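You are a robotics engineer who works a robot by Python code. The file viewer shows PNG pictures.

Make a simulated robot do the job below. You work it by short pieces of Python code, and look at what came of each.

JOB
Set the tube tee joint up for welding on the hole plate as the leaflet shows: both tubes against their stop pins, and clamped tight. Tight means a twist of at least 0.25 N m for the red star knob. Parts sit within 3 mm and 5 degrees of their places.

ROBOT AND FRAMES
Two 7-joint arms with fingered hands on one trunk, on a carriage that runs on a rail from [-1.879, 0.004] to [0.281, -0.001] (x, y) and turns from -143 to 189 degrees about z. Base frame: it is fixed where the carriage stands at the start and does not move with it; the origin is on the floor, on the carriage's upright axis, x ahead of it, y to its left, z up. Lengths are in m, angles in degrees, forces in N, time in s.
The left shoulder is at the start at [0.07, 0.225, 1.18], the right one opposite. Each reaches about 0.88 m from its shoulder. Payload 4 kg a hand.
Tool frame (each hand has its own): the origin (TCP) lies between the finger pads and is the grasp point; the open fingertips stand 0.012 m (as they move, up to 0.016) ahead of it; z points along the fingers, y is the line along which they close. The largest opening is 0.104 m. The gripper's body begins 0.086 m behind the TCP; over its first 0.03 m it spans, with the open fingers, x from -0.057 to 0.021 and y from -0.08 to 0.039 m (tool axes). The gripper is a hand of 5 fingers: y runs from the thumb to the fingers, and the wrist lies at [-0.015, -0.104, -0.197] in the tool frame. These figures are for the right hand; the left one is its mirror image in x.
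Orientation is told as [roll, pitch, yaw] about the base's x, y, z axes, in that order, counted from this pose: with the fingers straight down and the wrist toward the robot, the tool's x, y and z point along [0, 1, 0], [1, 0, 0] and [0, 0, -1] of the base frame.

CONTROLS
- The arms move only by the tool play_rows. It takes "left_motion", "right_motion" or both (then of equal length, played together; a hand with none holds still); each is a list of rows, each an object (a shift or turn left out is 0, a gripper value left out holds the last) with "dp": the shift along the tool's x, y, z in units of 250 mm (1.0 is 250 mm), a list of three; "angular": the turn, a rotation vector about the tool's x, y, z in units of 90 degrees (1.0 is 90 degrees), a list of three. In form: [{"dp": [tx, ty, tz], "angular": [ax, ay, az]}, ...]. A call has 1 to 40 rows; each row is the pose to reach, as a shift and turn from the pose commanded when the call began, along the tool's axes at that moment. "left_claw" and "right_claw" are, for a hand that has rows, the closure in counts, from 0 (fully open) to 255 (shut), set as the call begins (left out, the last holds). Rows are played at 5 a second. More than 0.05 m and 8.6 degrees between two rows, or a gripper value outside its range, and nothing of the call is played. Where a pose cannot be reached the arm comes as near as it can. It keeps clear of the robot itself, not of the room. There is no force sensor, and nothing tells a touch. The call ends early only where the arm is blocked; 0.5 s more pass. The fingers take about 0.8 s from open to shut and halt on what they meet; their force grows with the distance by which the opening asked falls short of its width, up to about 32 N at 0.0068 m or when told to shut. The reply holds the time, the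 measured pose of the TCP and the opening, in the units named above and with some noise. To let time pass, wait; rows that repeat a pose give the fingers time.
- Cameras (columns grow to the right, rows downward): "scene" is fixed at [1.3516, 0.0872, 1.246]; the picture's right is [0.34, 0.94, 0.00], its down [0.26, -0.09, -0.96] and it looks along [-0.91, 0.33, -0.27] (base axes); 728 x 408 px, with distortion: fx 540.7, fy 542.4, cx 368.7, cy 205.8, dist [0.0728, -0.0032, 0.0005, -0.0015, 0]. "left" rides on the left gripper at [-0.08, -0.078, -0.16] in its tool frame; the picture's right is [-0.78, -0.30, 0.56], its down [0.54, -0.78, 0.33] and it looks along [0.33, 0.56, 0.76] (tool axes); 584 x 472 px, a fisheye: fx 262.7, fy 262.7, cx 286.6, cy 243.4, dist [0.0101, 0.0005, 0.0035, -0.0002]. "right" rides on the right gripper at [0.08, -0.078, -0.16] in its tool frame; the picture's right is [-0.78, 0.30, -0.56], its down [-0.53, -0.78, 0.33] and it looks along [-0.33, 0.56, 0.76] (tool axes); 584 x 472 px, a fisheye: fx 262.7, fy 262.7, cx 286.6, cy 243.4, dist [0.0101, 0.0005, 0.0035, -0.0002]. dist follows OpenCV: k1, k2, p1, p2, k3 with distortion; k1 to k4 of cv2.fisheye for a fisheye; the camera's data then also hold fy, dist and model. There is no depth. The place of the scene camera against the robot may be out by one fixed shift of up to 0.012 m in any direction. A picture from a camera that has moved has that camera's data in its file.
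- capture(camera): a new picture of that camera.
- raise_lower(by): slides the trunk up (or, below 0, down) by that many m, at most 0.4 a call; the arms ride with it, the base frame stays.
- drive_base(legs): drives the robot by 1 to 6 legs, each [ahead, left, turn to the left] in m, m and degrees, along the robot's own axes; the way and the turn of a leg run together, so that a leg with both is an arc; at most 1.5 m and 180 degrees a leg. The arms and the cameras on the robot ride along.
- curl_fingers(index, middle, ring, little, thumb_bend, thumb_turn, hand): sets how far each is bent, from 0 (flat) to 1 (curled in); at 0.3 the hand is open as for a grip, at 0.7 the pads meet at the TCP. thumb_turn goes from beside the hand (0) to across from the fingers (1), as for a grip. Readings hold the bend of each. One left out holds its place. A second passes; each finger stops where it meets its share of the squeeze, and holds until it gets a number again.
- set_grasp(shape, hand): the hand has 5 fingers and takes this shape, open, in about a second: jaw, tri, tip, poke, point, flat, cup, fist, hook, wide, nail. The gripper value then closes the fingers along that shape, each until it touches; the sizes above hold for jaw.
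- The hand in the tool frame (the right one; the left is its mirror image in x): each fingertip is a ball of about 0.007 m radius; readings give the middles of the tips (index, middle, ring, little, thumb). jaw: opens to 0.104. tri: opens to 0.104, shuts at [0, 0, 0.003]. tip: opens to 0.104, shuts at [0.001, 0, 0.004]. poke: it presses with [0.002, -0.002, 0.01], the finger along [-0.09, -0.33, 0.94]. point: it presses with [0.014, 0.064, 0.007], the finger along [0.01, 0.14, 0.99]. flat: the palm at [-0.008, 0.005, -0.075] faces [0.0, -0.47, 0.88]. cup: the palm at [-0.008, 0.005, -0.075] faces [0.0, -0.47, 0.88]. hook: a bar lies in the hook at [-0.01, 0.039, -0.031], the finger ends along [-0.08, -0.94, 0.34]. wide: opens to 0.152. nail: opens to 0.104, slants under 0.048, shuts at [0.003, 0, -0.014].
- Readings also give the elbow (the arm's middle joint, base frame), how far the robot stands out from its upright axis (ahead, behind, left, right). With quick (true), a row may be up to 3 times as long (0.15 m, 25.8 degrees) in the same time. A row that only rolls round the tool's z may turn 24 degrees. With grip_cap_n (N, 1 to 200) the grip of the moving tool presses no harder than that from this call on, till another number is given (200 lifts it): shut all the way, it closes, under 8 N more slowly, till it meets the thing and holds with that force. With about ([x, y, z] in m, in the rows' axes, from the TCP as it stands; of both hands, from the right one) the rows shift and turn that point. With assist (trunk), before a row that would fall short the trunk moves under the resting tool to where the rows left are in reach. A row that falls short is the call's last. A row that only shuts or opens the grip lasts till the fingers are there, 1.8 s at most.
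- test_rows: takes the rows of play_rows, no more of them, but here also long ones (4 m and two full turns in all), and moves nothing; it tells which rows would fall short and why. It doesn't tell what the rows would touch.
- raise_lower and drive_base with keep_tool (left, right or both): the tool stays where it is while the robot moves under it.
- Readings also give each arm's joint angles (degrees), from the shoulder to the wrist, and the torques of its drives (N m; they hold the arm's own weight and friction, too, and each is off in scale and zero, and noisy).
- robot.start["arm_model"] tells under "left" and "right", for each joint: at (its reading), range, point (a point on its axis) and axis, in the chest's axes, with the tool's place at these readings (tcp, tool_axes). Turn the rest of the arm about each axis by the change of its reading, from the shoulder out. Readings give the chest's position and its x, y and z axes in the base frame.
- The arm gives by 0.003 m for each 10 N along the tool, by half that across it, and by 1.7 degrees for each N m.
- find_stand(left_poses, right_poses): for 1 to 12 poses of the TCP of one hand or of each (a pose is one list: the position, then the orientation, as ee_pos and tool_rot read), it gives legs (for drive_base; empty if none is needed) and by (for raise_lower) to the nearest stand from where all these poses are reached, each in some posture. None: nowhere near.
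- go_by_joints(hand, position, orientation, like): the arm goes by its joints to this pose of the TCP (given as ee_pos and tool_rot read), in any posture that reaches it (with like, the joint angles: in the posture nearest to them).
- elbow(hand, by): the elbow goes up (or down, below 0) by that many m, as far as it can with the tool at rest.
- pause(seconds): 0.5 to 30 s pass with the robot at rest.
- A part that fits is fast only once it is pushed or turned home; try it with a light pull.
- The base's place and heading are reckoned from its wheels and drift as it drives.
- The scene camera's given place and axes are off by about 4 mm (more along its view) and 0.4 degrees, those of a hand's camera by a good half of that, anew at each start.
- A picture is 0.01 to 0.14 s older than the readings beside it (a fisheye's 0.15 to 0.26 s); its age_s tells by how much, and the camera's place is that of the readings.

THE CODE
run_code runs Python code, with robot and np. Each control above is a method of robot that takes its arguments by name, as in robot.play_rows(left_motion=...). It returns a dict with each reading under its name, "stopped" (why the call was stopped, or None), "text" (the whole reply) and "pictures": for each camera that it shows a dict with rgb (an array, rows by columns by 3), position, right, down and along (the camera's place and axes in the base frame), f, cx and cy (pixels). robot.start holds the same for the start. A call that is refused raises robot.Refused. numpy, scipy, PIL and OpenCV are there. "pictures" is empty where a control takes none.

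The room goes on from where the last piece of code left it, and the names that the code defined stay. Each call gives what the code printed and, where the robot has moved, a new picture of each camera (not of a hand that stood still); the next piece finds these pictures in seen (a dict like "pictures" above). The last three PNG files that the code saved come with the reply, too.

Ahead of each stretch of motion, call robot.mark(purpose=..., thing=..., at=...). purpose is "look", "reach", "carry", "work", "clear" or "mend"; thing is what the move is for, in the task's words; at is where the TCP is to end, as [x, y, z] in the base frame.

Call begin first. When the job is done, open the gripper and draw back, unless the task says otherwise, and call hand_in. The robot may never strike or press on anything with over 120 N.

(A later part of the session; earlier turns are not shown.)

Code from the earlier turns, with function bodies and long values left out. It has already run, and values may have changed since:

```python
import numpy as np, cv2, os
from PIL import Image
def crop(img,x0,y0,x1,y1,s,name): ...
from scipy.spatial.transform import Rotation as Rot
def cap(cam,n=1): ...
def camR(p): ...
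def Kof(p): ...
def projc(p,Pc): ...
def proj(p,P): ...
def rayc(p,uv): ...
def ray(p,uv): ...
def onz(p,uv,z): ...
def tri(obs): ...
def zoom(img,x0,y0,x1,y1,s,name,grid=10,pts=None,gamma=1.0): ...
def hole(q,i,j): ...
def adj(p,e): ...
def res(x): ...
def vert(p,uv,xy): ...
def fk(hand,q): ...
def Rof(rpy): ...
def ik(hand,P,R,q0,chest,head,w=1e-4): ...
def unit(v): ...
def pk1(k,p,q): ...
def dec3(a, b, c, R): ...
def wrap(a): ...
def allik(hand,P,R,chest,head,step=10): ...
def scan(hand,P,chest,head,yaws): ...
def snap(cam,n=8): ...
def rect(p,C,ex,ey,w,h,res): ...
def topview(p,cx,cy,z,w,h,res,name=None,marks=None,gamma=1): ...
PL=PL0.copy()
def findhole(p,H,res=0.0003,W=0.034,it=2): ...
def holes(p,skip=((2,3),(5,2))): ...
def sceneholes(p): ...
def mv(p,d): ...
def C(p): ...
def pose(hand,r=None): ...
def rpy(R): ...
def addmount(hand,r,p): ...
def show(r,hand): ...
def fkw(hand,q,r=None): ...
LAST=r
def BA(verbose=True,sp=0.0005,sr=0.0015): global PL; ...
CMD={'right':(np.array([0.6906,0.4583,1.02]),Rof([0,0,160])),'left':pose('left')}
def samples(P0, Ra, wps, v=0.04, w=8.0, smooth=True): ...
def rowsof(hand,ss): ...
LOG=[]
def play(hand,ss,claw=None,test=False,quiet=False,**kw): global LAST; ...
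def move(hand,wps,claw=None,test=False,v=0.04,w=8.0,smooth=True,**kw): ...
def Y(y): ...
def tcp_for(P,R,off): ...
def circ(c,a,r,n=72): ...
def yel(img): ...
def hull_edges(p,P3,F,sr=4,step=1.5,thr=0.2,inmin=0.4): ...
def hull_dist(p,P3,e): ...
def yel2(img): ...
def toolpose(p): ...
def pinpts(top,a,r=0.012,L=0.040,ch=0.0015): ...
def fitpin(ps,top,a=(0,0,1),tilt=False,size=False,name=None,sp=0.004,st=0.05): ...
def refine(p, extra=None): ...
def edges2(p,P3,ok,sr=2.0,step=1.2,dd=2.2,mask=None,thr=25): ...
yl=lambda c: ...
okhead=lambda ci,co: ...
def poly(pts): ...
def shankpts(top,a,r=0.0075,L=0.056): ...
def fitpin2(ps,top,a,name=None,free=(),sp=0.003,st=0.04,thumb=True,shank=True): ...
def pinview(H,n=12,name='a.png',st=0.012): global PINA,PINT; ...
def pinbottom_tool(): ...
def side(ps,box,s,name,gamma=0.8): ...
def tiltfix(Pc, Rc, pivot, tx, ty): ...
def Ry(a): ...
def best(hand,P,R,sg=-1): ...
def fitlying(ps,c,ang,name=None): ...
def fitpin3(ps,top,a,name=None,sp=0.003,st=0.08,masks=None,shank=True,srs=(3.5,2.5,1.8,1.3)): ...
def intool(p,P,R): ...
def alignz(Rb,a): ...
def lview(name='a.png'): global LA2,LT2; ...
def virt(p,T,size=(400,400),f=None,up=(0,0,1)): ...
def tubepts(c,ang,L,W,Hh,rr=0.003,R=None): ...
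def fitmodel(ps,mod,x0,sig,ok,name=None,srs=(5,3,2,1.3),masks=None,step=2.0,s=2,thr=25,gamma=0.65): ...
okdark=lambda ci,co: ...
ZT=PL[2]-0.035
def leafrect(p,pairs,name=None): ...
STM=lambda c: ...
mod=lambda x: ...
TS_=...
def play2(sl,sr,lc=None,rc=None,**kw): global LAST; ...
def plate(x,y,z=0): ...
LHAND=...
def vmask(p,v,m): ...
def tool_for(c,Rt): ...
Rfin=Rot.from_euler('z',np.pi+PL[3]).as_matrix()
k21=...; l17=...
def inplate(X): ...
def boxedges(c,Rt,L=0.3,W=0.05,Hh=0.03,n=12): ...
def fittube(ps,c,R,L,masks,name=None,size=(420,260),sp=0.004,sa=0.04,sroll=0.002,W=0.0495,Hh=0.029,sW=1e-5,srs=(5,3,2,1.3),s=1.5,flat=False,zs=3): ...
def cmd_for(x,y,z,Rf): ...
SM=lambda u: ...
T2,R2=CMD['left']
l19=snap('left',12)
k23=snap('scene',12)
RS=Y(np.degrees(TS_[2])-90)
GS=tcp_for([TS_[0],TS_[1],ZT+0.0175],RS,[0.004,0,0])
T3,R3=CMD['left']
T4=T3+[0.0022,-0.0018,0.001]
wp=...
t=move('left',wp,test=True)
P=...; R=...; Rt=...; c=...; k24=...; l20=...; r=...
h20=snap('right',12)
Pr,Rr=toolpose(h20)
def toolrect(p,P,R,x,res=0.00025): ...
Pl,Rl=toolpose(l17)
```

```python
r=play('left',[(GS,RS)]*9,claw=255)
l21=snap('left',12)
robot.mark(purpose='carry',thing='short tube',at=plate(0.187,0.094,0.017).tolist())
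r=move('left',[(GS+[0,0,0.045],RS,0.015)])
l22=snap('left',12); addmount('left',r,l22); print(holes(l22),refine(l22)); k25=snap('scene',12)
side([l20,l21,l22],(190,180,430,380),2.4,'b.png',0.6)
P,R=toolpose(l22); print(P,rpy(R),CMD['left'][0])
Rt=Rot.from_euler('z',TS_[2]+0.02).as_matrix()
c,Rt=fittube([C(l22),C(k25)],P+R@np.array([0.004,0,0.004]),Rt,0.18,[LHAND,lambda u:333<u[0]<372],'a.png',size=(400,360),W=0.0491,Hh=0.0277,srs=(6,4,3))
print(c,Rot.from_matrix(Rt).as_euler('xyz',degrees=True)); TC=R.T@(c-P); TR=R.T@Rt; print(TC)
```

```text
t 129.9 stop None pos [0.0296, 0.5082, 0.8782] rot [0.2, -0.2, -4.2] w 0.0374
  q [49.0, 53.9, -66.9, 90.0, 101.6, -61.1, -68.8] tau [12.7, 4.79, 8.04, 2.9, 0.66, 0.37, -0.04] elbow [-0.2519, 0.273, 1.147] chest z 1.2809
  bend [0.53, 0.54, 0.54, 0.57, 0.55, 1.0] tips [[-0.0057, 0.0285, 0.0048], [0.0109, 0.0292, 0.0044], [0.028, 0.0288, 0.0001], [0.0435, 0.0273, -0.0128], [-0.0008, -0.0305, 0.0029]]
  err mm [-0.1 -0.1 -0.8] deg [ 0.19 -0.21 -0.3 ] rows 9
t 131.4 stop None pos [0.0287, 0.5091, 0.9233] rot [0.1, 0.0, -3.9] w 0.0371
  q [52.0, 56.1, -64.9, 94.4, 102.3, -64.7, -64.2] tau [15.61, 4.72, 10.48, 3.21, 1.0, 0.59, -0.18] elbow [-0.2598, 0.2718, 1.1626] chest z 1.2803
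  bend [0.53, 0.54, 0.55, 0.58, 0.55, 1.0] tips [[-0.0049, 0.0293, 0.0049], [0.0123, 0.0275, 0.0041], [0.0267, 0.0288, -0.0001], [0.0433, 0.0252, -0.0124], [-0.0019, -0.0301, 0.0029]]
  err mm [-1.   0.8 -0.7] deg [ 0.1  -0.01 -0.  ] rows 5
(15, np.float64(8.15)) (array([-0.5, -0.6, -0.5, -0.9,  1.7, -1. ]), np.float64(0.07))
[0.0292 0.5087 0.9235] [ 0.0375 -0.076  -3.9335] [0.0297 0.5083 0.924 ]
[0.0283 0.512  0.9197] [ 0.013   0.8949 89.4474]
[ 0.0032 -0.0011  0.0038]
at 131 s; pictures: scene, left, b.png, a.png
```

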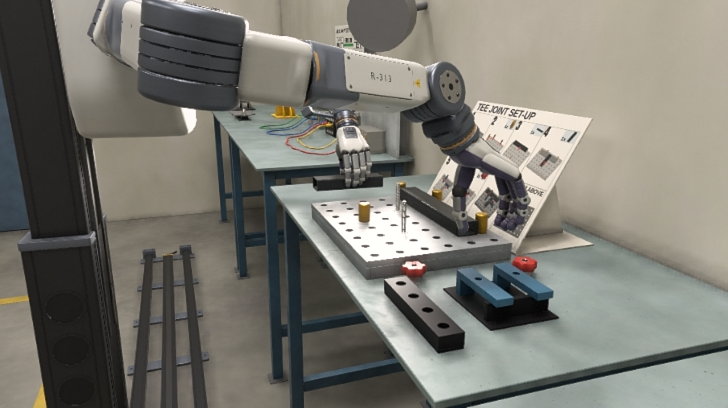

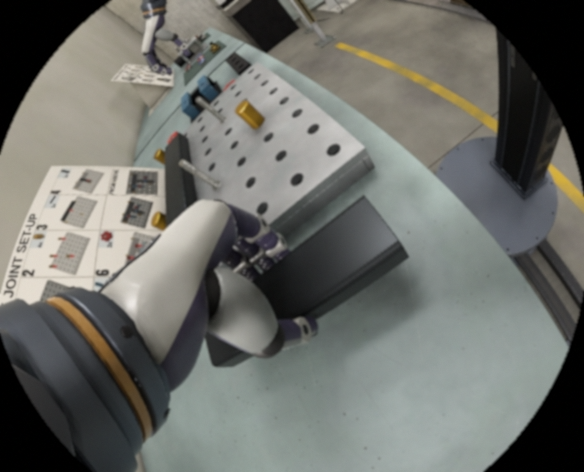

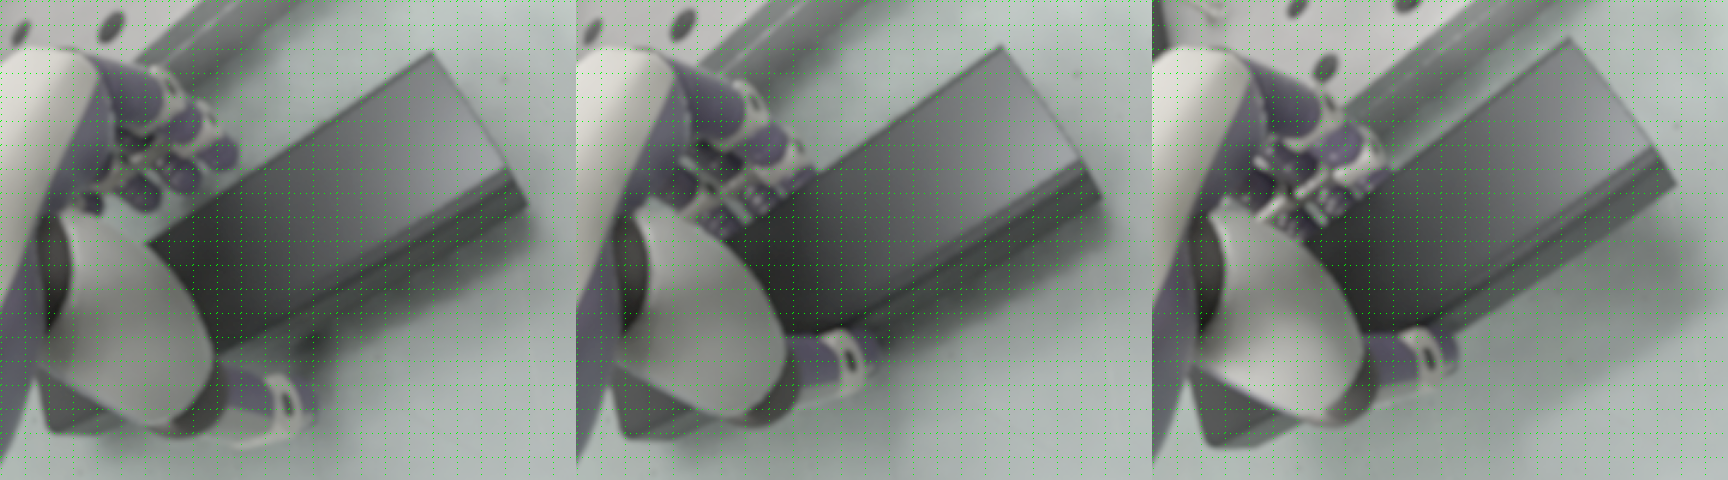

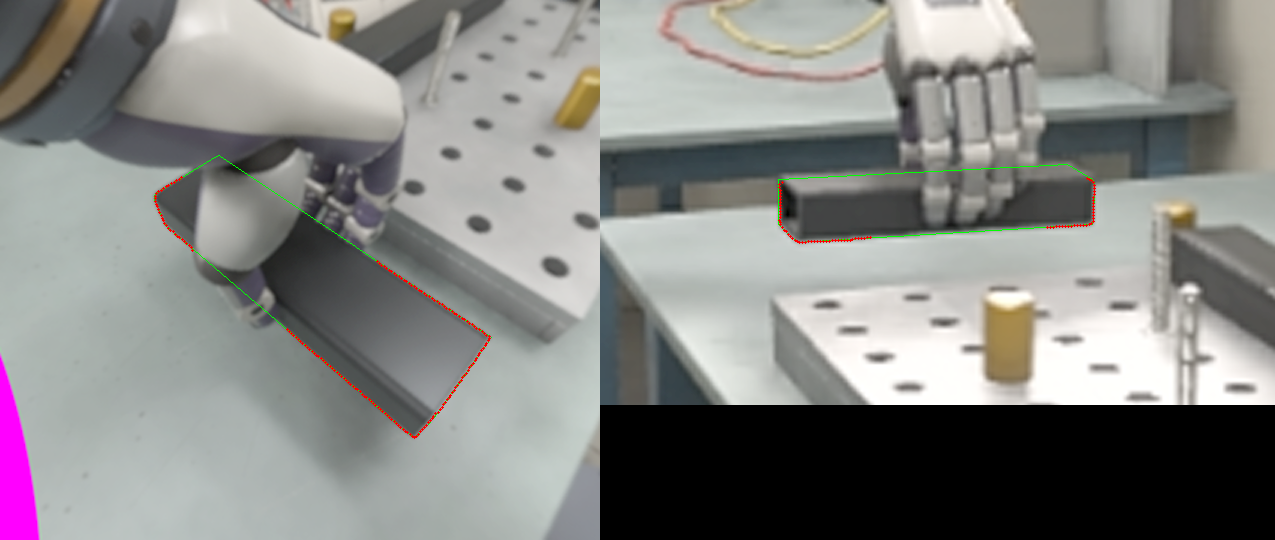

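```python
Rcorr=np.eye(3); offL=np.array([-0.001,0,0.0])
RfinS=Rot.from_euler('z',np.pi/2+PL[3]).as_matrix()
Th,Rth=cmd_for(190.5,93,15+50,RfinS); print(Th,rpy(Rth))
wp=[(np.array([0.045,0.507,0.985]),RS,0.025),(np.array([0.12,0.505,1.0]),Rth),(Th+[-0.035,0,0.036],Rth),(Th+[0,0,0.02],Rth,0.02),(Th,Rth,0.012)]
ss=samples(*CMD['left'],wp,0.035,7)
for Ps,Rs in ss:
    X=np.array([inplate(x) for x in tubepts(Ps+Rs@TC,0,0.18,0.05,0.03,R=Rs@TR)]); print(X.min(0).round(0),X.max(0).round(0))
t=play('left',ss,test=True)
if 'every row' in t['text']:
    r=play('left',ss)
    l23=snap('left',12); addmount('left',r,l23); print(holes(l23),refine(l23)); k26=snap('scene',12)
    P,R=toolpose(l23); print(P,rpy(R),CMD['left'][0])
    c,Rt=fittube([C(l23),C(k26)],P+R@TC,R@TR,0.18,[LHAND,lambda u:375<u[0]<414],'a.png',size=(400,360),W=0.0491,Hh=0.0277,srs=(6,4,3))
    print(inplate(c),Rot.from_matrix(RfinS.T@Rt).as_euler('xyz',degrees=True),'in tool',R.T@(c-P))
    for s in(1,-1): print('end',inplate(c+s*0.09*Rt[:,0]))
```

```text
[0.3372 0.5021 0.9652] [ 0.9316 -0.0362 -3.5371]
[-142.    8.   14.] [-91. 189.  47.]
[-137.    7.   32.] [-86. 188.  65.]
[-130.    7.   54.] [-79. 188.  87.]
[-112.    6.   70.] [-61. 187. 102.]
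[-81.   6.  79.] [-31. 186. 110.]
[-48.   5.  83.] [  2. 185. 114.]
[-15.   5.  85.] [ 35. 185. 115.]
[19.  4. 85.] [ 69. 184. 115.]
[52.  4. 85.] [102. 184. 115.]
[86.  3. 86.] [136. 183. 116.]
[117.   3.  85.] [167. 183. 115.]
[141.   3.  80.] [191. 183. 110.]
[157.   3.  72.] [207. 183. 102.]
[164.   3.  62.] [214. 183.  92.]
[165.   3.  53.] [215. 183.  83.]
[165.   3.  50.] [215. 183.  80.]
16 rows: every row is in reach
left fingertips at the last pose, as now bent (base frame): [[0.366, 0.495, 0.96], [0.367, 0.512, 0.961], [0.367, 0.527, 0.965], [0.365, 0.543, 0.977], [0.308, 0.502, 0.961]]
t 135.6 stop None pos [0.3377, 0.5017, 0.9647] rot [0.9, 0.2, -3.8] w 0.0369
  q [64.8, 17.0, -75.2, 86.8, 80.7, -61.2, -27.5] tau [19.8, -2.14, 10.82, 4.35, 0.33, 1.24, -0.14] elbow [-0.0575, 0.3926, 1.1416] chest z 1.2796
  bend [0.54, 0.54, 0.54, 0.58, 0.55, 1.0] tips [[-0.0045, 0.0275, 0.0045], [0.0115, 0.0282, 0.0041], [0.0267, 0.0288, -0.0001], [0.0433, 0.0252, -0.0124], [0.0, -0.0294, 0.003]]
  err mm [ 0.5 -0.4 -0.5] deg [-0.02  0.24 -0.26] rows 16
(14, np.float64(7.94)) (array([ 0.9,  0.4, -0.7,  1.1, -0.4,  0. ]), np.float64(0.08))
[0.3389 0.5027 0.9648] [ 1.0277  0.1065 -3.6397] [0.3372 0.5021 0.9652]
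[191.2409  94.9283  64.1101] [ 0.2288  0.7685 -1.9688] in tool [ 0.0045 -0.0011  0.0044]
end [194.3326 184.8671  62.903 ]
end [188.1493   4.9896  65.3173]
at 136 s; pictures: scene, left, a.png
```

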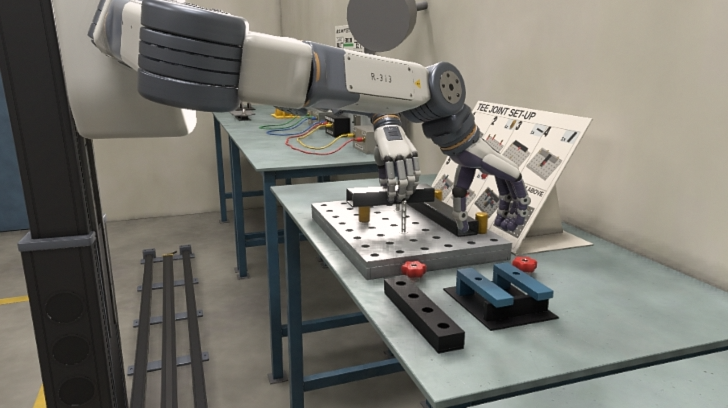

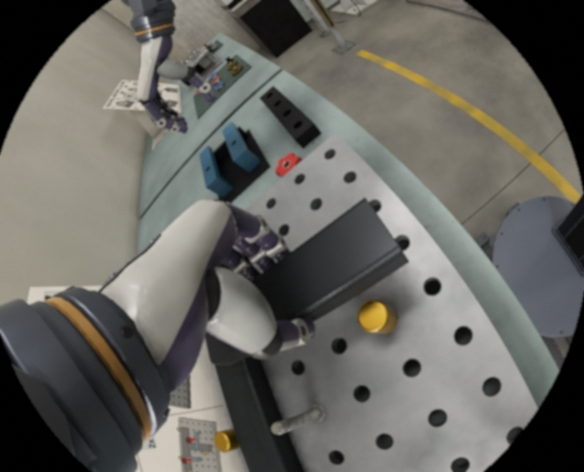

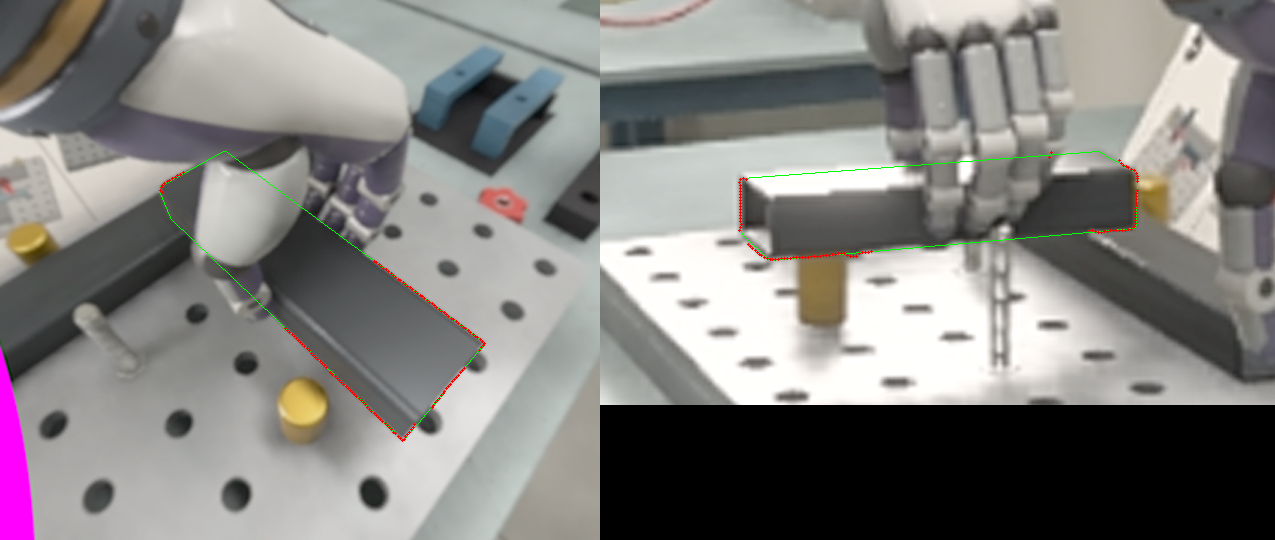

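```python
TC=R.T@(c-P); TR=R.T@Rt; Rcorr=CMD['left'][1]@R.T; offL=CMD['left'][0]-P
wp=[(*cmd_for(190,94,54,RfinS),0.008),(*cmd_for(190,94,25,RfinS),0.01),(*cmd_for(189.7,94.3,16.5,RfinS),0.005),(*cmd_for(187.5,97.8,16,RfinS),0.003),(*cmd_for(186.2,99.3,15,RfinS),0.002),(*cmd_for(186.2,99.5,13.8,RfinS),0.002)]
r=move('left',wp,w=2)
def shortview(name='a.png'):
    l=snap('left',12); addmount('left',LAST,l); print(holes(l),refine(l)); k=snap('scene',12)
    P,R=toolpose(l); print(P,rpy(R),CMD['left'][0])
    c,Rt=fittube([C(l),C(k)],plate(0.187,0.098,0.015),RfinS,0.18,[lambda u:LHAND(u) or u[0]<280,lambda u:375<u[0]<414 or u[0]>420],name,size=(400,360),W=0.0491,Hh=0.0277,srs=(5,4,3))
    print(inplate(c),Rot.from_matrix(RfinS.T@Rt).as_euler('xyz',degrees=True),'in tool',R.T@(c-P))
    for s in(1,-1): print('end',inplate(c+s*0.09*Rt[:,0]))
    return l,k
l24,k27=shortview()
topview(C(l24),*plate(0.17,0.07)[:2],PL[2]+0.028,0.16,0.16,0.0002,'b.png',[plate(0.15,0.05),plate(0.162,0.008),plate(0.212,0.008),plate(0.162,0.05),plate(0.212,0.05)],gamma=0.7)
```

```text
t 138.3 stop None pos [0.3317, 0.5072, 0.9158] rot [1.9, -0.6, -1.4] w 0.0363
  q [60.6, 17.6, -77.2, 84.5, 77.4, -55.4, -28.9] tau [17.88, -3.62, 9.33, 4.54, 0.19, 1.11, -0.27] elbow [-0.063, 0.3805, 1.1198] chest z 1.2778
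  bend [0.53, 0.54, 0.54, 0.59, 0.55, 1.0] tips [[-0.0069, 0.0291, 0.0036], [0.0113, 0.028, 0.0043], [0.0283, 0.027, 0.0013], [0.0435, 0.0242, -0.0117], [-0.0012, -0.0306, 0.0028]]
  err mm [-0.6  0.6  1. ] deg [ 0.19 -0.36  0.17] rows 11
(12, np.float64(7.95)) (array([ 1. , -1.2, -0.1, -1.7, -1.3, -0.2]), np.float64(0.09))
[0.3331 0.5058 0.9162] [ 1.8187 -0.621  -1.4587] [0.3323 0.5066 0.9148]
[185.533   97.2423  15.0752] [-0.0446  0.4023  1.9629] in tool [ 0.0037 -0.0008  0.0048]
end [182.4504 187.1872  14.4433]
end [188.6156   7.2973  15.7071]
at 138 s; pictures: scene, left, a.png, b.png
```

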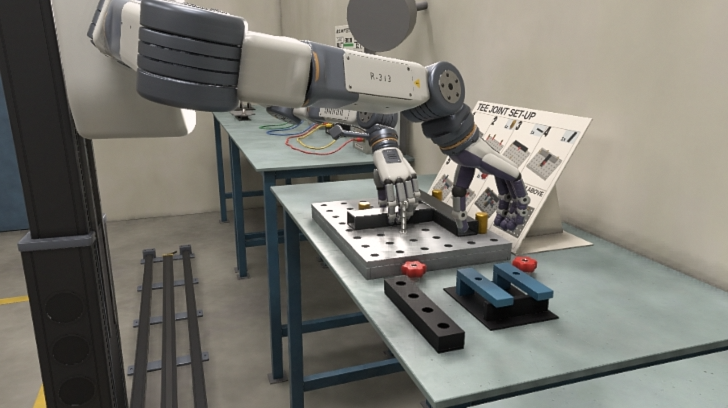

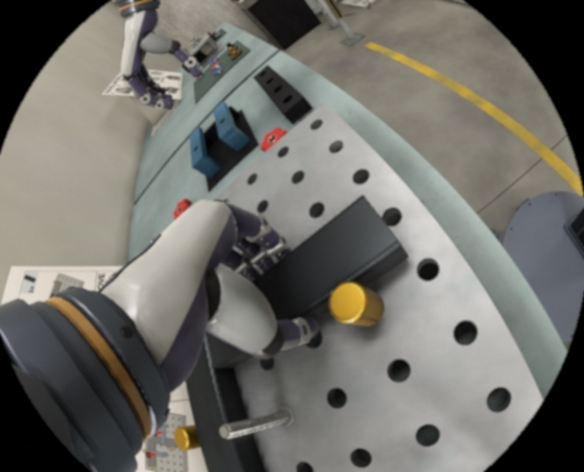

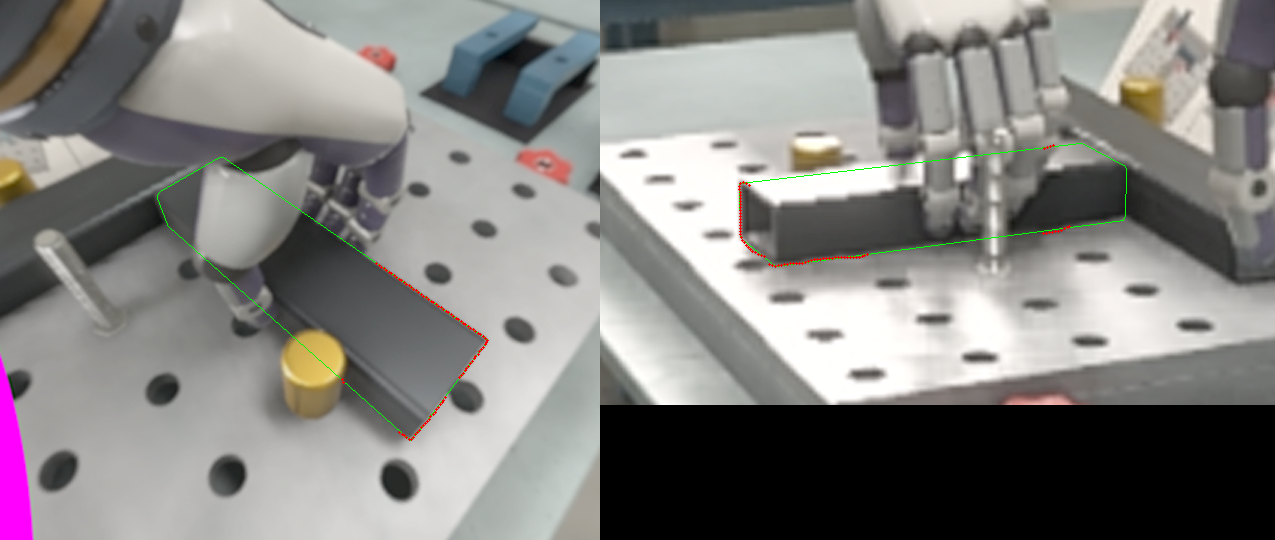

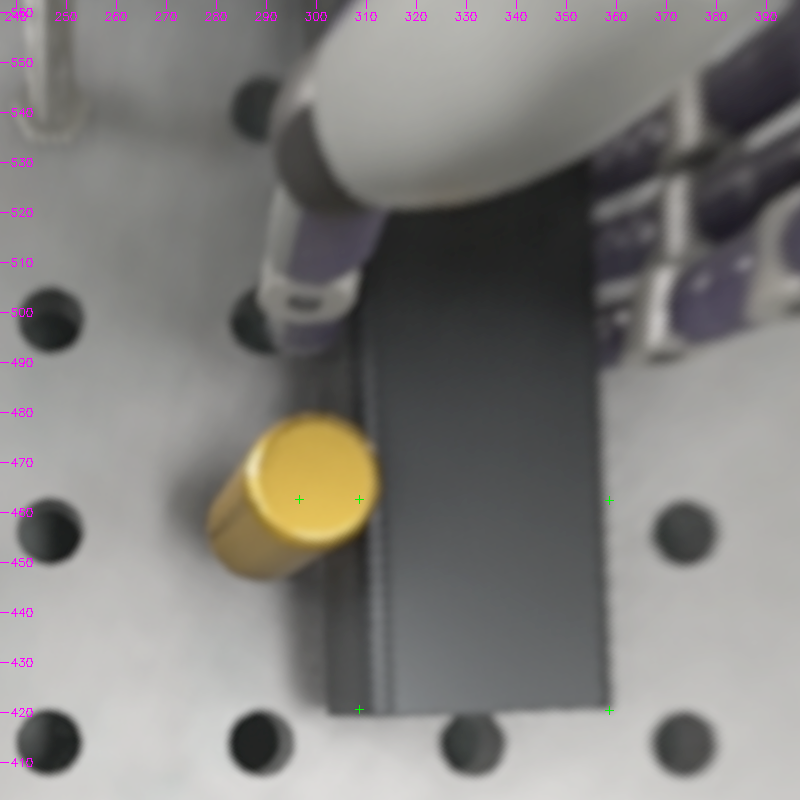

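```python
robot.mark(purpose='work',thing='short tube',at=plate(0.188,0.095,0.018).tolist())
T2,R2=CMD['left']; piv=plate(0.162,0.05,0.015); ss=[]
for s in (0.3,0.6,0.85,1,1):
    Rz=Rot.from_euler('z',-2.1*s,degrees=True).as_matrix(); ss.append((piv+Rz@(T2-piv)+np.array([-0.0002,0.0012,0.0005])*s,Rz@R2))
r=play('left',ss)
l25,k28=shortview()
topview(C(l25),*plate(0.17,0.07)[:2],PL[2]+0.028,0.16,0.16,0.0002,'b.png',[plate(0.15,0.05),plate(0.162,0.008),plate(0.212,0.008),plate(0.162,0.05),plate(0.212,0.05),plate(0.212,0.075)],gamma=0.7)
```

```text
t 139.3 stop None pos [0.3327, 0.507, 0.9171] rot [1.8, -0.5, -2.7] w 0.0363
  q [60.6, 17.4, -77.0, 83.7, 78.7, -55.9, -31.2] tau [17.7, -3.65, 9.48, 4.91, 0.29, 1.2, -0.72] elbow [-0.059, 0.3814, 1.1231] chest z 1.2778
  bend [0.53, 0.54, 0.55, 0.59, 0.55, 1.0] tips [[-0.0069, 0.0291, 0.0036], [0.0113, 0.028, 0.0043], [0.027, 0.0272, 0.0019], [0.0432, 0.0238, -0.0136], [-0.0015, -0.0297, 0.0031]]
  err mm [-1.   0.1  1.8] deg [ 0.08 -0.26  0.97] rows 5
(12, np.float64(7.98)) (array([ 0.2, -0. , -0.1,  0. ,  0.1,  0.1]), np.float64(0.09))
[0.3331 0.5065 0.9162] [ 1.7939 -0.6275 -2.7492] [0.3337 0.5069 0.9153]
[185.5963  97.2393  14.9833] [-0.0343  0.4542  1.9263] in tool [ 0.003  -0.0008  0.0049]
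end [182.5711 187.1856  14.2699]
end [188.6215   7.2929  15.6967]
at 139 s; pictures: scene, a.png, b.png
```

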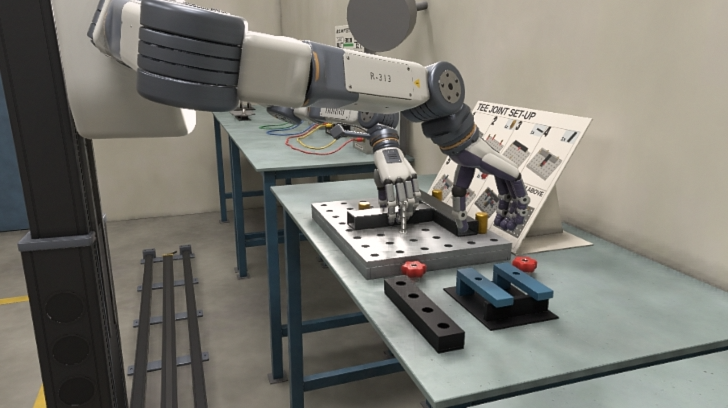

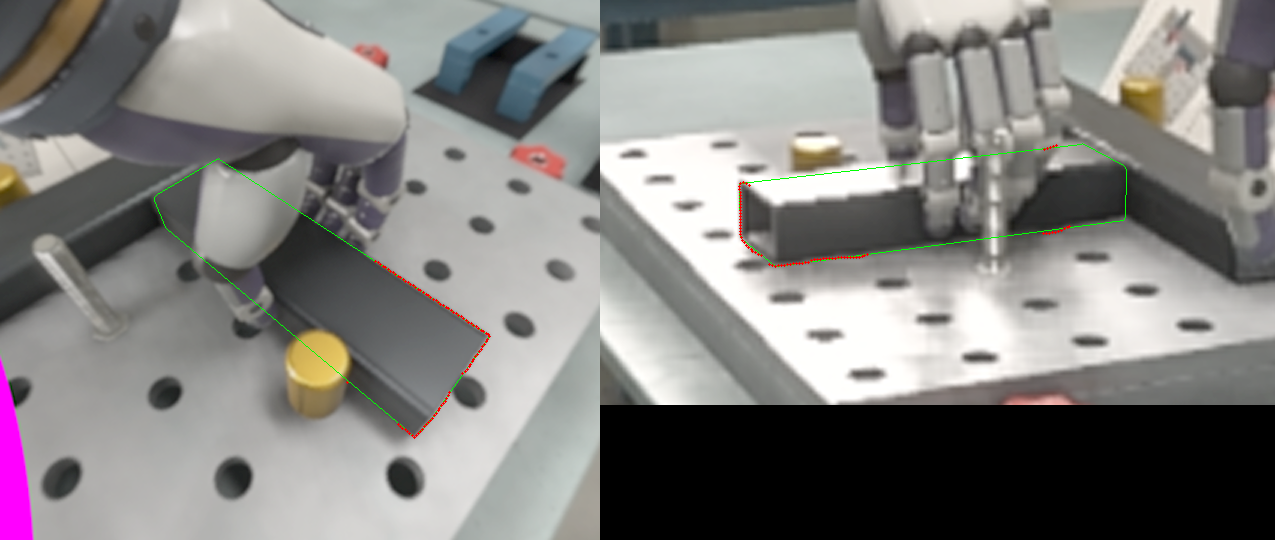

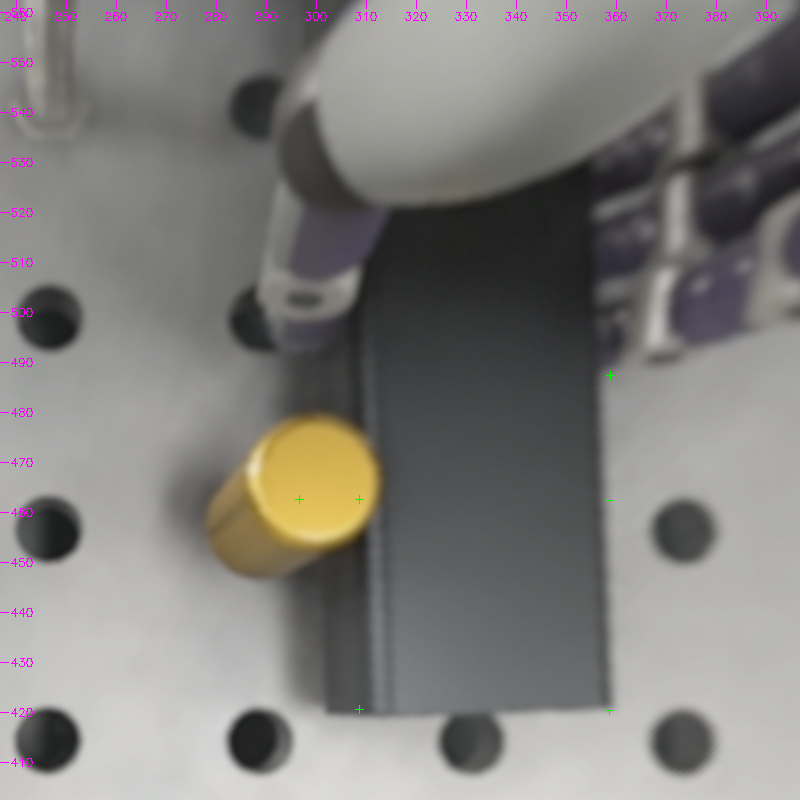

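```python
import inspect
print(CMD['left'][0], rpy(CMD['left'][1]), CMD['right'][0], rpy(CMD['right'][1]))
print([k for k in LAST.keys()])
print(LAST['text'][:3000])
s=snap('scene',2)
from PIL import Image
Image.fromarray(s['rgb'].astype(np.uint8)).save('scene.png')
```

```text
[0.3337 0.5069 0.9153] [ 1.7011 -0.2412 -3.6664] [0.675 0.52  1.   ] [ 0.  0. 90.]
['stopped', 'text', 't', 'left_ee_pos', 'left_tool_rot', 'left_width', 'left_shape', 'left_bend', 'left_fingertips', 'left_joint angles', 'left_joint torques', 'left_elbow', 'right_ee_pos', 'right_tool_rot', 'right_width', 'right_shape', 'right_bend', 'right_fingertips', 'right_joint angles', 'right_joint torques', 'right_elbow', "left joints allow a turn about the tool's z of", 'trunk travel left (down, up)', 'robot x, y, heading', 'stands out', 'chest position', 'chest axes', 'pictures']
t: 139.3
left_ee_pos: [0.3327, 0.507, 0.9171]
left_tool_rot: [1.8, -0.5, -2.7]
left_width: 0.0363
left_shape: jaw
left_bend: [0.53, 0.54, 0.55, 0.59, 0.55, 1.0]
left_fingertips: [[-0.0069, 0.0291, 0.0036], [0.0113, 0.028, 0.0043], [0.027, 0.0272, 0.0019], [0.0432, 0.0238, -0.0136], [-0.0015, -0.0297, 0.0031]]
left_joint angles: [60.6, 17.4, -77.0, 83.7, 78.7, -55.9, -31.2]
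left_joint torques: [17.7, -3.65, 9.48, 4.91, 0.29, 1.2, -0.72]
left_elbow: [-0.059, 0.3814, 1.1231]
right_ee_pos: [0.6749, 0.5206, 0.9998]
right_tool_rot: [-0.2, 0.1, 90.3]
right_width: 0.0509
right_shape: jaw
right_bend: [0.51, 0.5, 0.51, 0.51, 0.5, 1.0]
right_fingertips: [[0.0061, 0.0319, 0.0042], [-0.0124, 0.0327, 0.004], [-0.027, 0.033, 0.0009], [-0.0434, 0.0352, -0.012], [0.0001, -0.0332, 0.0025]]
right_joint angles: [63.7, 77.7, -73.7, 102.6, 66.2, -48.1, 27.4]
right_joint torques: [14.78, 7.05, 9.13, 0.99, -0.19, 0.64, 0.19]
right_elbow: [0.7853, 0.1162, 1.2445]
left joints allow a turn about the tool's z of: [100.0, -130.0]
trunk travel left (down, up): [-0.776, 0.164]
robot x, y, heading: [0.2205, 0.0022, 85.9]
stands out: [0.621, 0.29, 2.322, 0.619]
chest position: [0.2188, 0.0002, 1.2778]
chest axes: [[0.073, 0.9973, 0.0], [-0.9973, 0.073, -0.0006], [-0.0006, 0.0001, 1.0]]
at 139 s; pictures: scene.png
```

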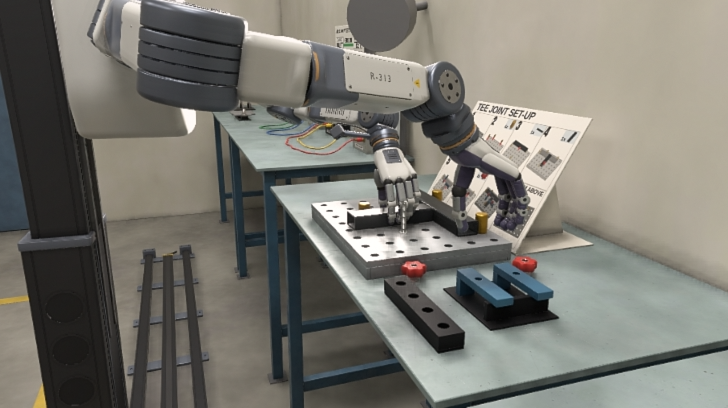

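```python
shortview()
```

```text
(12, np.float64(7.98)) (array([ 0.2, -0.1, -0.1,  0. ,  0.1,  0.1]), np.float64(0.09))
[0.333  0.5065 0.9163] [ 1.7952 -0.6201 -2.7457] [0.3337 0.5069 0.9153]
[185.6098  97.2361  14.9771] [-0.031   0.4606  1.9141] in tool [ 0.0029 -0.0008  0.0049]
end [182.6037 187.183   14.2537]
end [188.6159   7.2893  15.7006]
at 139 s; pictures: a.png
```

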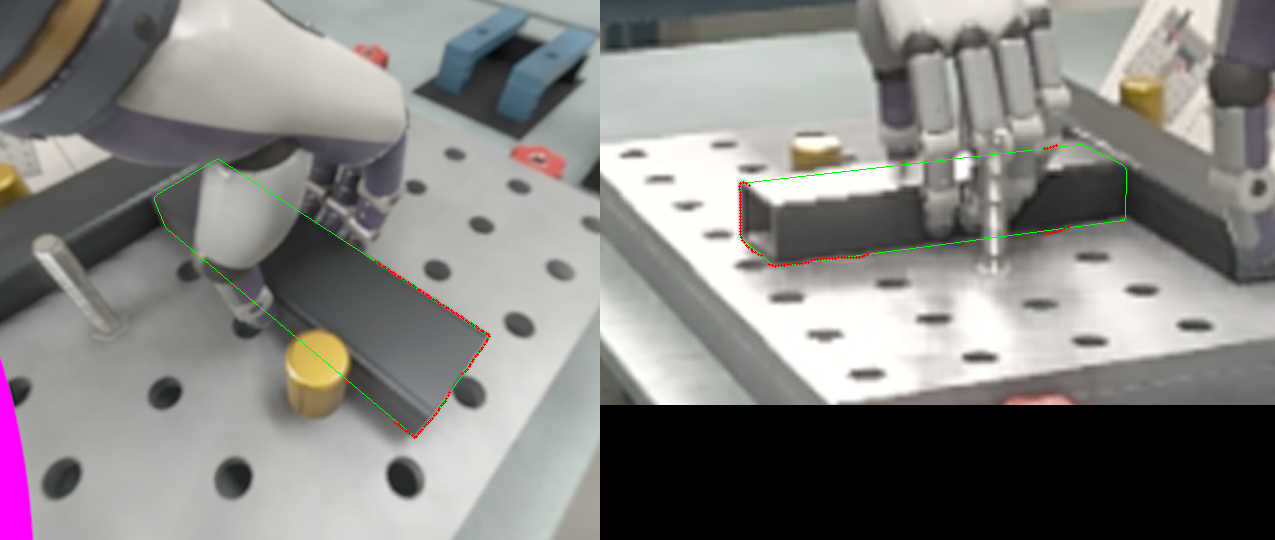

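```python
print(TC, Rot.from_matrix(TR).as_euler('xyz',degrees=True), offL, Rot.from_matrix(Rcorr).as_rotvec(degrees=True))
for a in [(187,98,15),(185.6,97.2,15)]:
    P,R=cmd_for(*a,RfinS); print(a,P,rpy(R))
for h,c,r in LOG[-6:]:
    P,R=pose(h,r); print(h,c[0],rpy(c[1]),P,rpy(R),r[h+'_joint torques'],r[h+'_width'])
```

```text
[ 0.0045 -0.0011  0.0044] [-179.8505   -1.7987   -1.5148] [-0.0017 -0.0006  0.0004] [-0.1049 -0.1364  0.1027]
(187, 98, 15) [0.3331 0.5051 0.916 ] [ 1.7011 -0.2412 -1.5664]
(185.6, 97.2, 15) [0.3317 0.5043 0.916 ] [ 1.7011 -0.2412 -1.5664]
left [0.0297 0.5083 0.879 ] [ 0.      0.     -3.8977] [0.0297 0.5081 0.8778] [ 0.1 -0.3 -3.9] [12.83, 4.96, 8.33, 2.87, 0.43, 0.39, -0.24] 0.0761
left [0.0297 0.5083 0.879 ] [ 0.      0.     -3.8977] [0.0296 0.5082 0.8782] [ 0.2 -0.2 -4.2] [12.7, 4.79, 8.04, 2.9, 0.66, 0.37, -0.04] 0.0374
left [0.0297 0.5083 0.924 ] [ 0.      0.     -3.8977] [0.0287 0.5091 0.9233] [ 0.1  0.  -3.9] [15.61, 4.72, 10.48, 3.21, 1.0, 0.59, -0.18] 0.0371
left [0.3372 0.5021 0.9652] [ 0.9316 -0.0362 -3.5371] [0.3377 0.5017 0.9647] [ 0.9  0.2 -3.8] [19.8, -2.14, 10.82, 4.35, 0.33, 1.24, -0.14] 0.0369
left [0.3323 0.5066 0.9148] [ 1.7011 -0.2412 -1.5664] [0.3317 0.5072 0.9158] [ 1.9 -0.6 -1.4] [17.88, -3.62, 9.33, 4.54, 0.19, 1.11, -0.27] 0.0363
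left [0.3337 0.5069 0.9153] [ 1.7011 -0.2412 -3.6664] [0.3327 0.507  0.9171] [ 1.8 -0.5 -2.7] [17.7, -3.65, 9.48, 4.91, 0.29, 1.2, -0.72] 0.0363
at 139 s; pictures: none, as the robot has not moved
```

```python
robot.mark(purpose='carry',thing='short tube',at=[0.3337,0.5035,0.917])
P0,Rc0=CMD['left']
Rn=Rof([1.7011,-0.2412,-3.0])
r=play('left',[(np.array([0.3337,0.505,0.9165]),Rc0),(np.array([0.3337,0.5032,0.9172]),Rn),(np.array([0.3337,0.5032,0.9172]),Rn)])
print(r['left_joint torques'])
l,k=shortview()
```

```text
t 140.1 stop None pos [0.3333, 0.5061, 0.9158] rot [1.9, -0.6, -2.0] w 0.0362
  q [60.6, 17.6, -77.1, 84.7, 77.6, -55.7, -29.5] tau [16.81, -5.85, 8.7, 6.92, 1.22, 0.79, -0.37] elbow [-0.0652, 0.3786, 1.1225] chest z 1.28
  bend [0.53, 0.54, 0.55, 0.59, 0.55, 1.0] tips [[-0.0058, 0.0288, 0.0043], [0.0113, 0.028, 0.0043], [0.027, 0.0272, 0.0019], [0.0429, 0.0239, -0.0118], [-0.0006, -0.0296, 0.0026]]
  err mm [-0.4  2.9 -1.4] deg [ 0.18 -0.37  1.  ] rows 3
[16.81, -5.85, 8.7, 6.92, 1.22, 0.79, -0.37]
(12, np.float64(8.04)) (array([ 0.4,  0.8, -1.2,  0.4,  0.8, -4. ]), np.float64(0.12))
[0.3331 0.5057 0.9166] [ 2.0041 -0.5454 -2.247 ] [0.3337 0.5032 0.9172]
[185.822   97.0168  15.2061] [-0.0367  0.2826  1.796 ] in tool [ 0.0035 -0.0006  0.0051]
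end [183.0013 186.9715  14.7622]
end [188.6426   7.0621  15.6501]
at 140 s; pictures: scene, a.png
```

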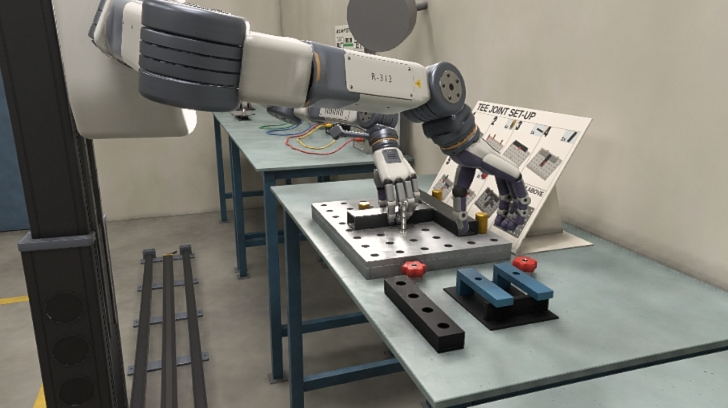

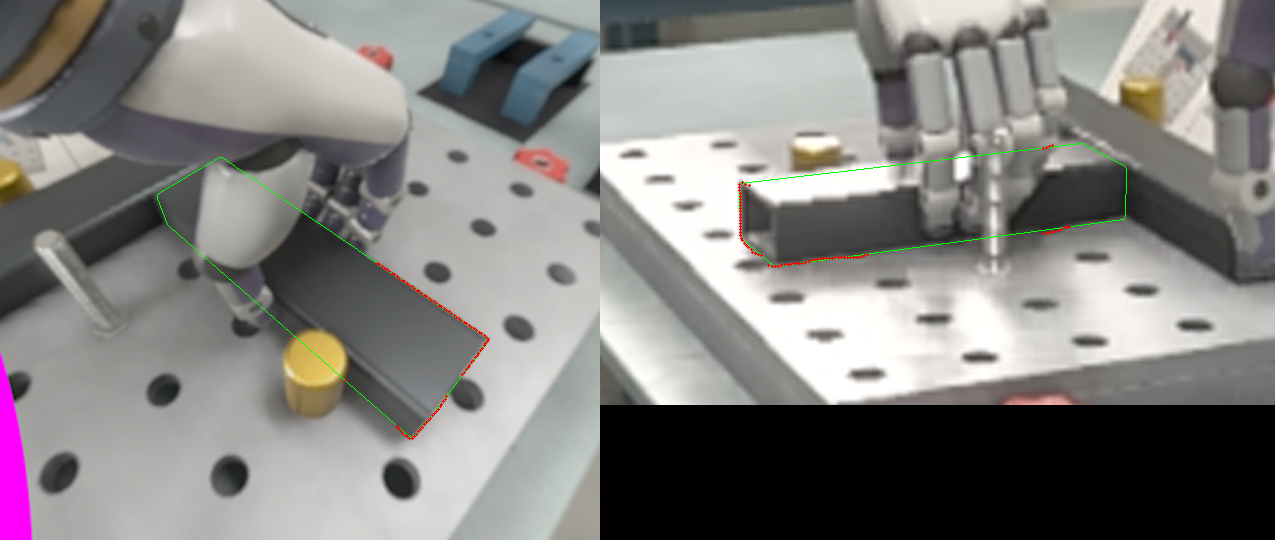

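```python
robot.mark(purpose='carry',thing='short tube',at=[0.3345,0.5038,0.9205])
Rn=Rof([1.7011,-0.2412,-3.2])
r=play('left',[(np.array([0.3345,0.5042,0.9195]),Rn),(np.array([0.3345,0.5038,0.9205]),Rn)])
print(r['left_joint torques'])
l,k=shortview()
```

```text
t 140.9 stop None pos [0.3324, 0.5056, 0.9174] rot [1.6, -0.3, -2.2] w 0.0356
  q [60.8, 17.5, -77.1, 84.5, 77.9, -56.2, -29.6] tau [20.22, -6.98, 11.3, 6.53, 1.14, 1.69, -0.44] elbow [-0.0648, 0.3795, 1.1223] chest z 1.28
  bend [0.53, 0.54, 0.55, 0.59, 0.55, 1.0] tips [[-0.0058, 0.0288, 0.0043], [0.0113, 0.028, 0.0043], [0.027, 0.0272, 0.0019], [0.0429, 0.0239, -0.0118], [-0.0006, -0.0296, 0.0026]]
  err mm [-2.1  1.8 -3.1] deg [-0.1  -0.05  1.  ] rows 2
[20.22, -6.98, 11.3, 6.53, 1.14, 1.69, -0.44]
(12, np.float64(7.97)) (array([ 1.8, -0.3, -0.5, -0.6, -1.8,  1.6]), np.float64(0.12))
[0.333  0.5056 0.9166] [ 1.5936 -0.4335 -2.2001] [0.3345 0.5038 0.9205]
[185.4284  97.2597  15.4432] [-0.0607  0.5537  1.8046] in tool [ 0.0039 -0.0009  0.0048]
end [182.5944 187.2108  14.5734]
end [188.2625   7.3085  16.313 ]
at 141 s; pictures: scene, a.png
```

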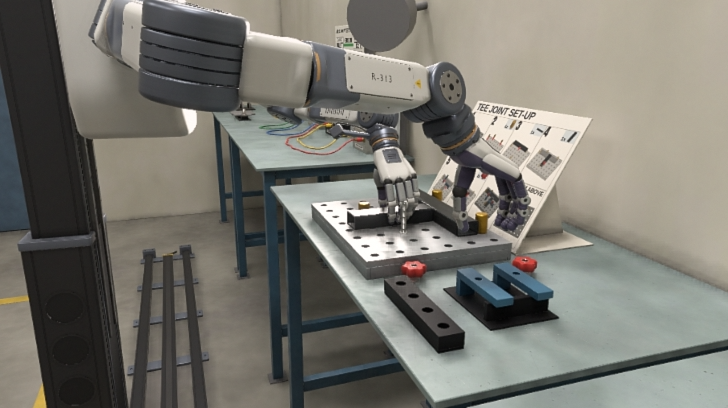

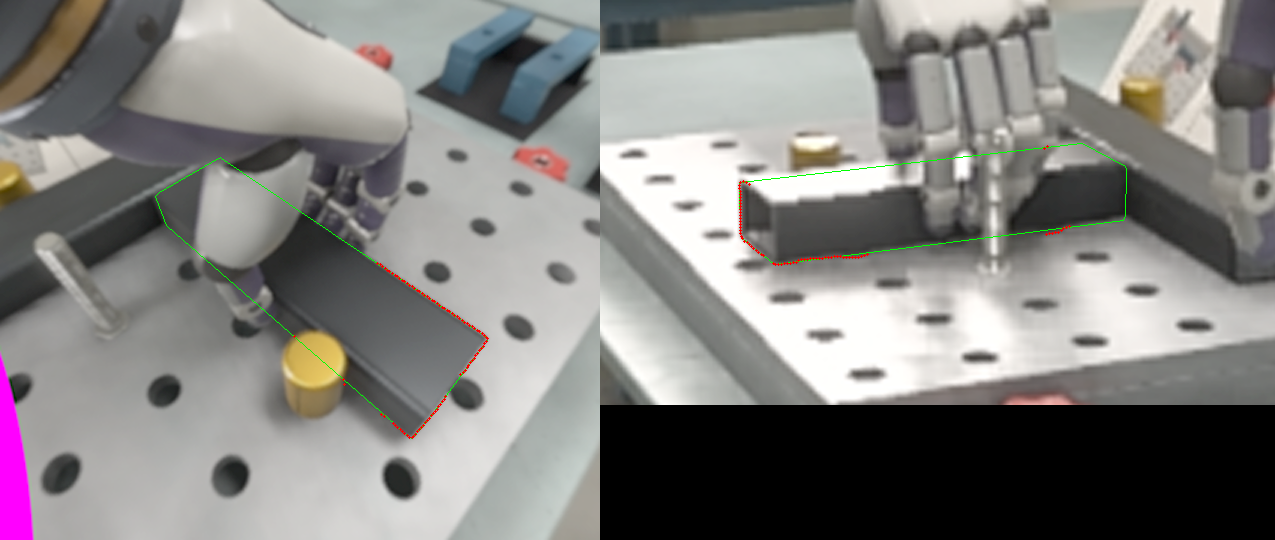

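```python
AM=robot.start['arm_model']
Image.fromarray(cv2.resize(l['rgb'],None,fx=2,fy=2,interpolation=cv2.INTER_CUBIC)).save('a.png')
h=snap('right',8)
Image.fromarray(cv2.resize(h['rgb'],None,fx=2,fy=2,interpolation=cv2.INTER_CUBIC)).save('b.png')
zoom(k['rgb'],340,150,470,260,8,'c.png',grid=10)
```

```text
at 141 s; pictures: a.png, b.png, c.png
```

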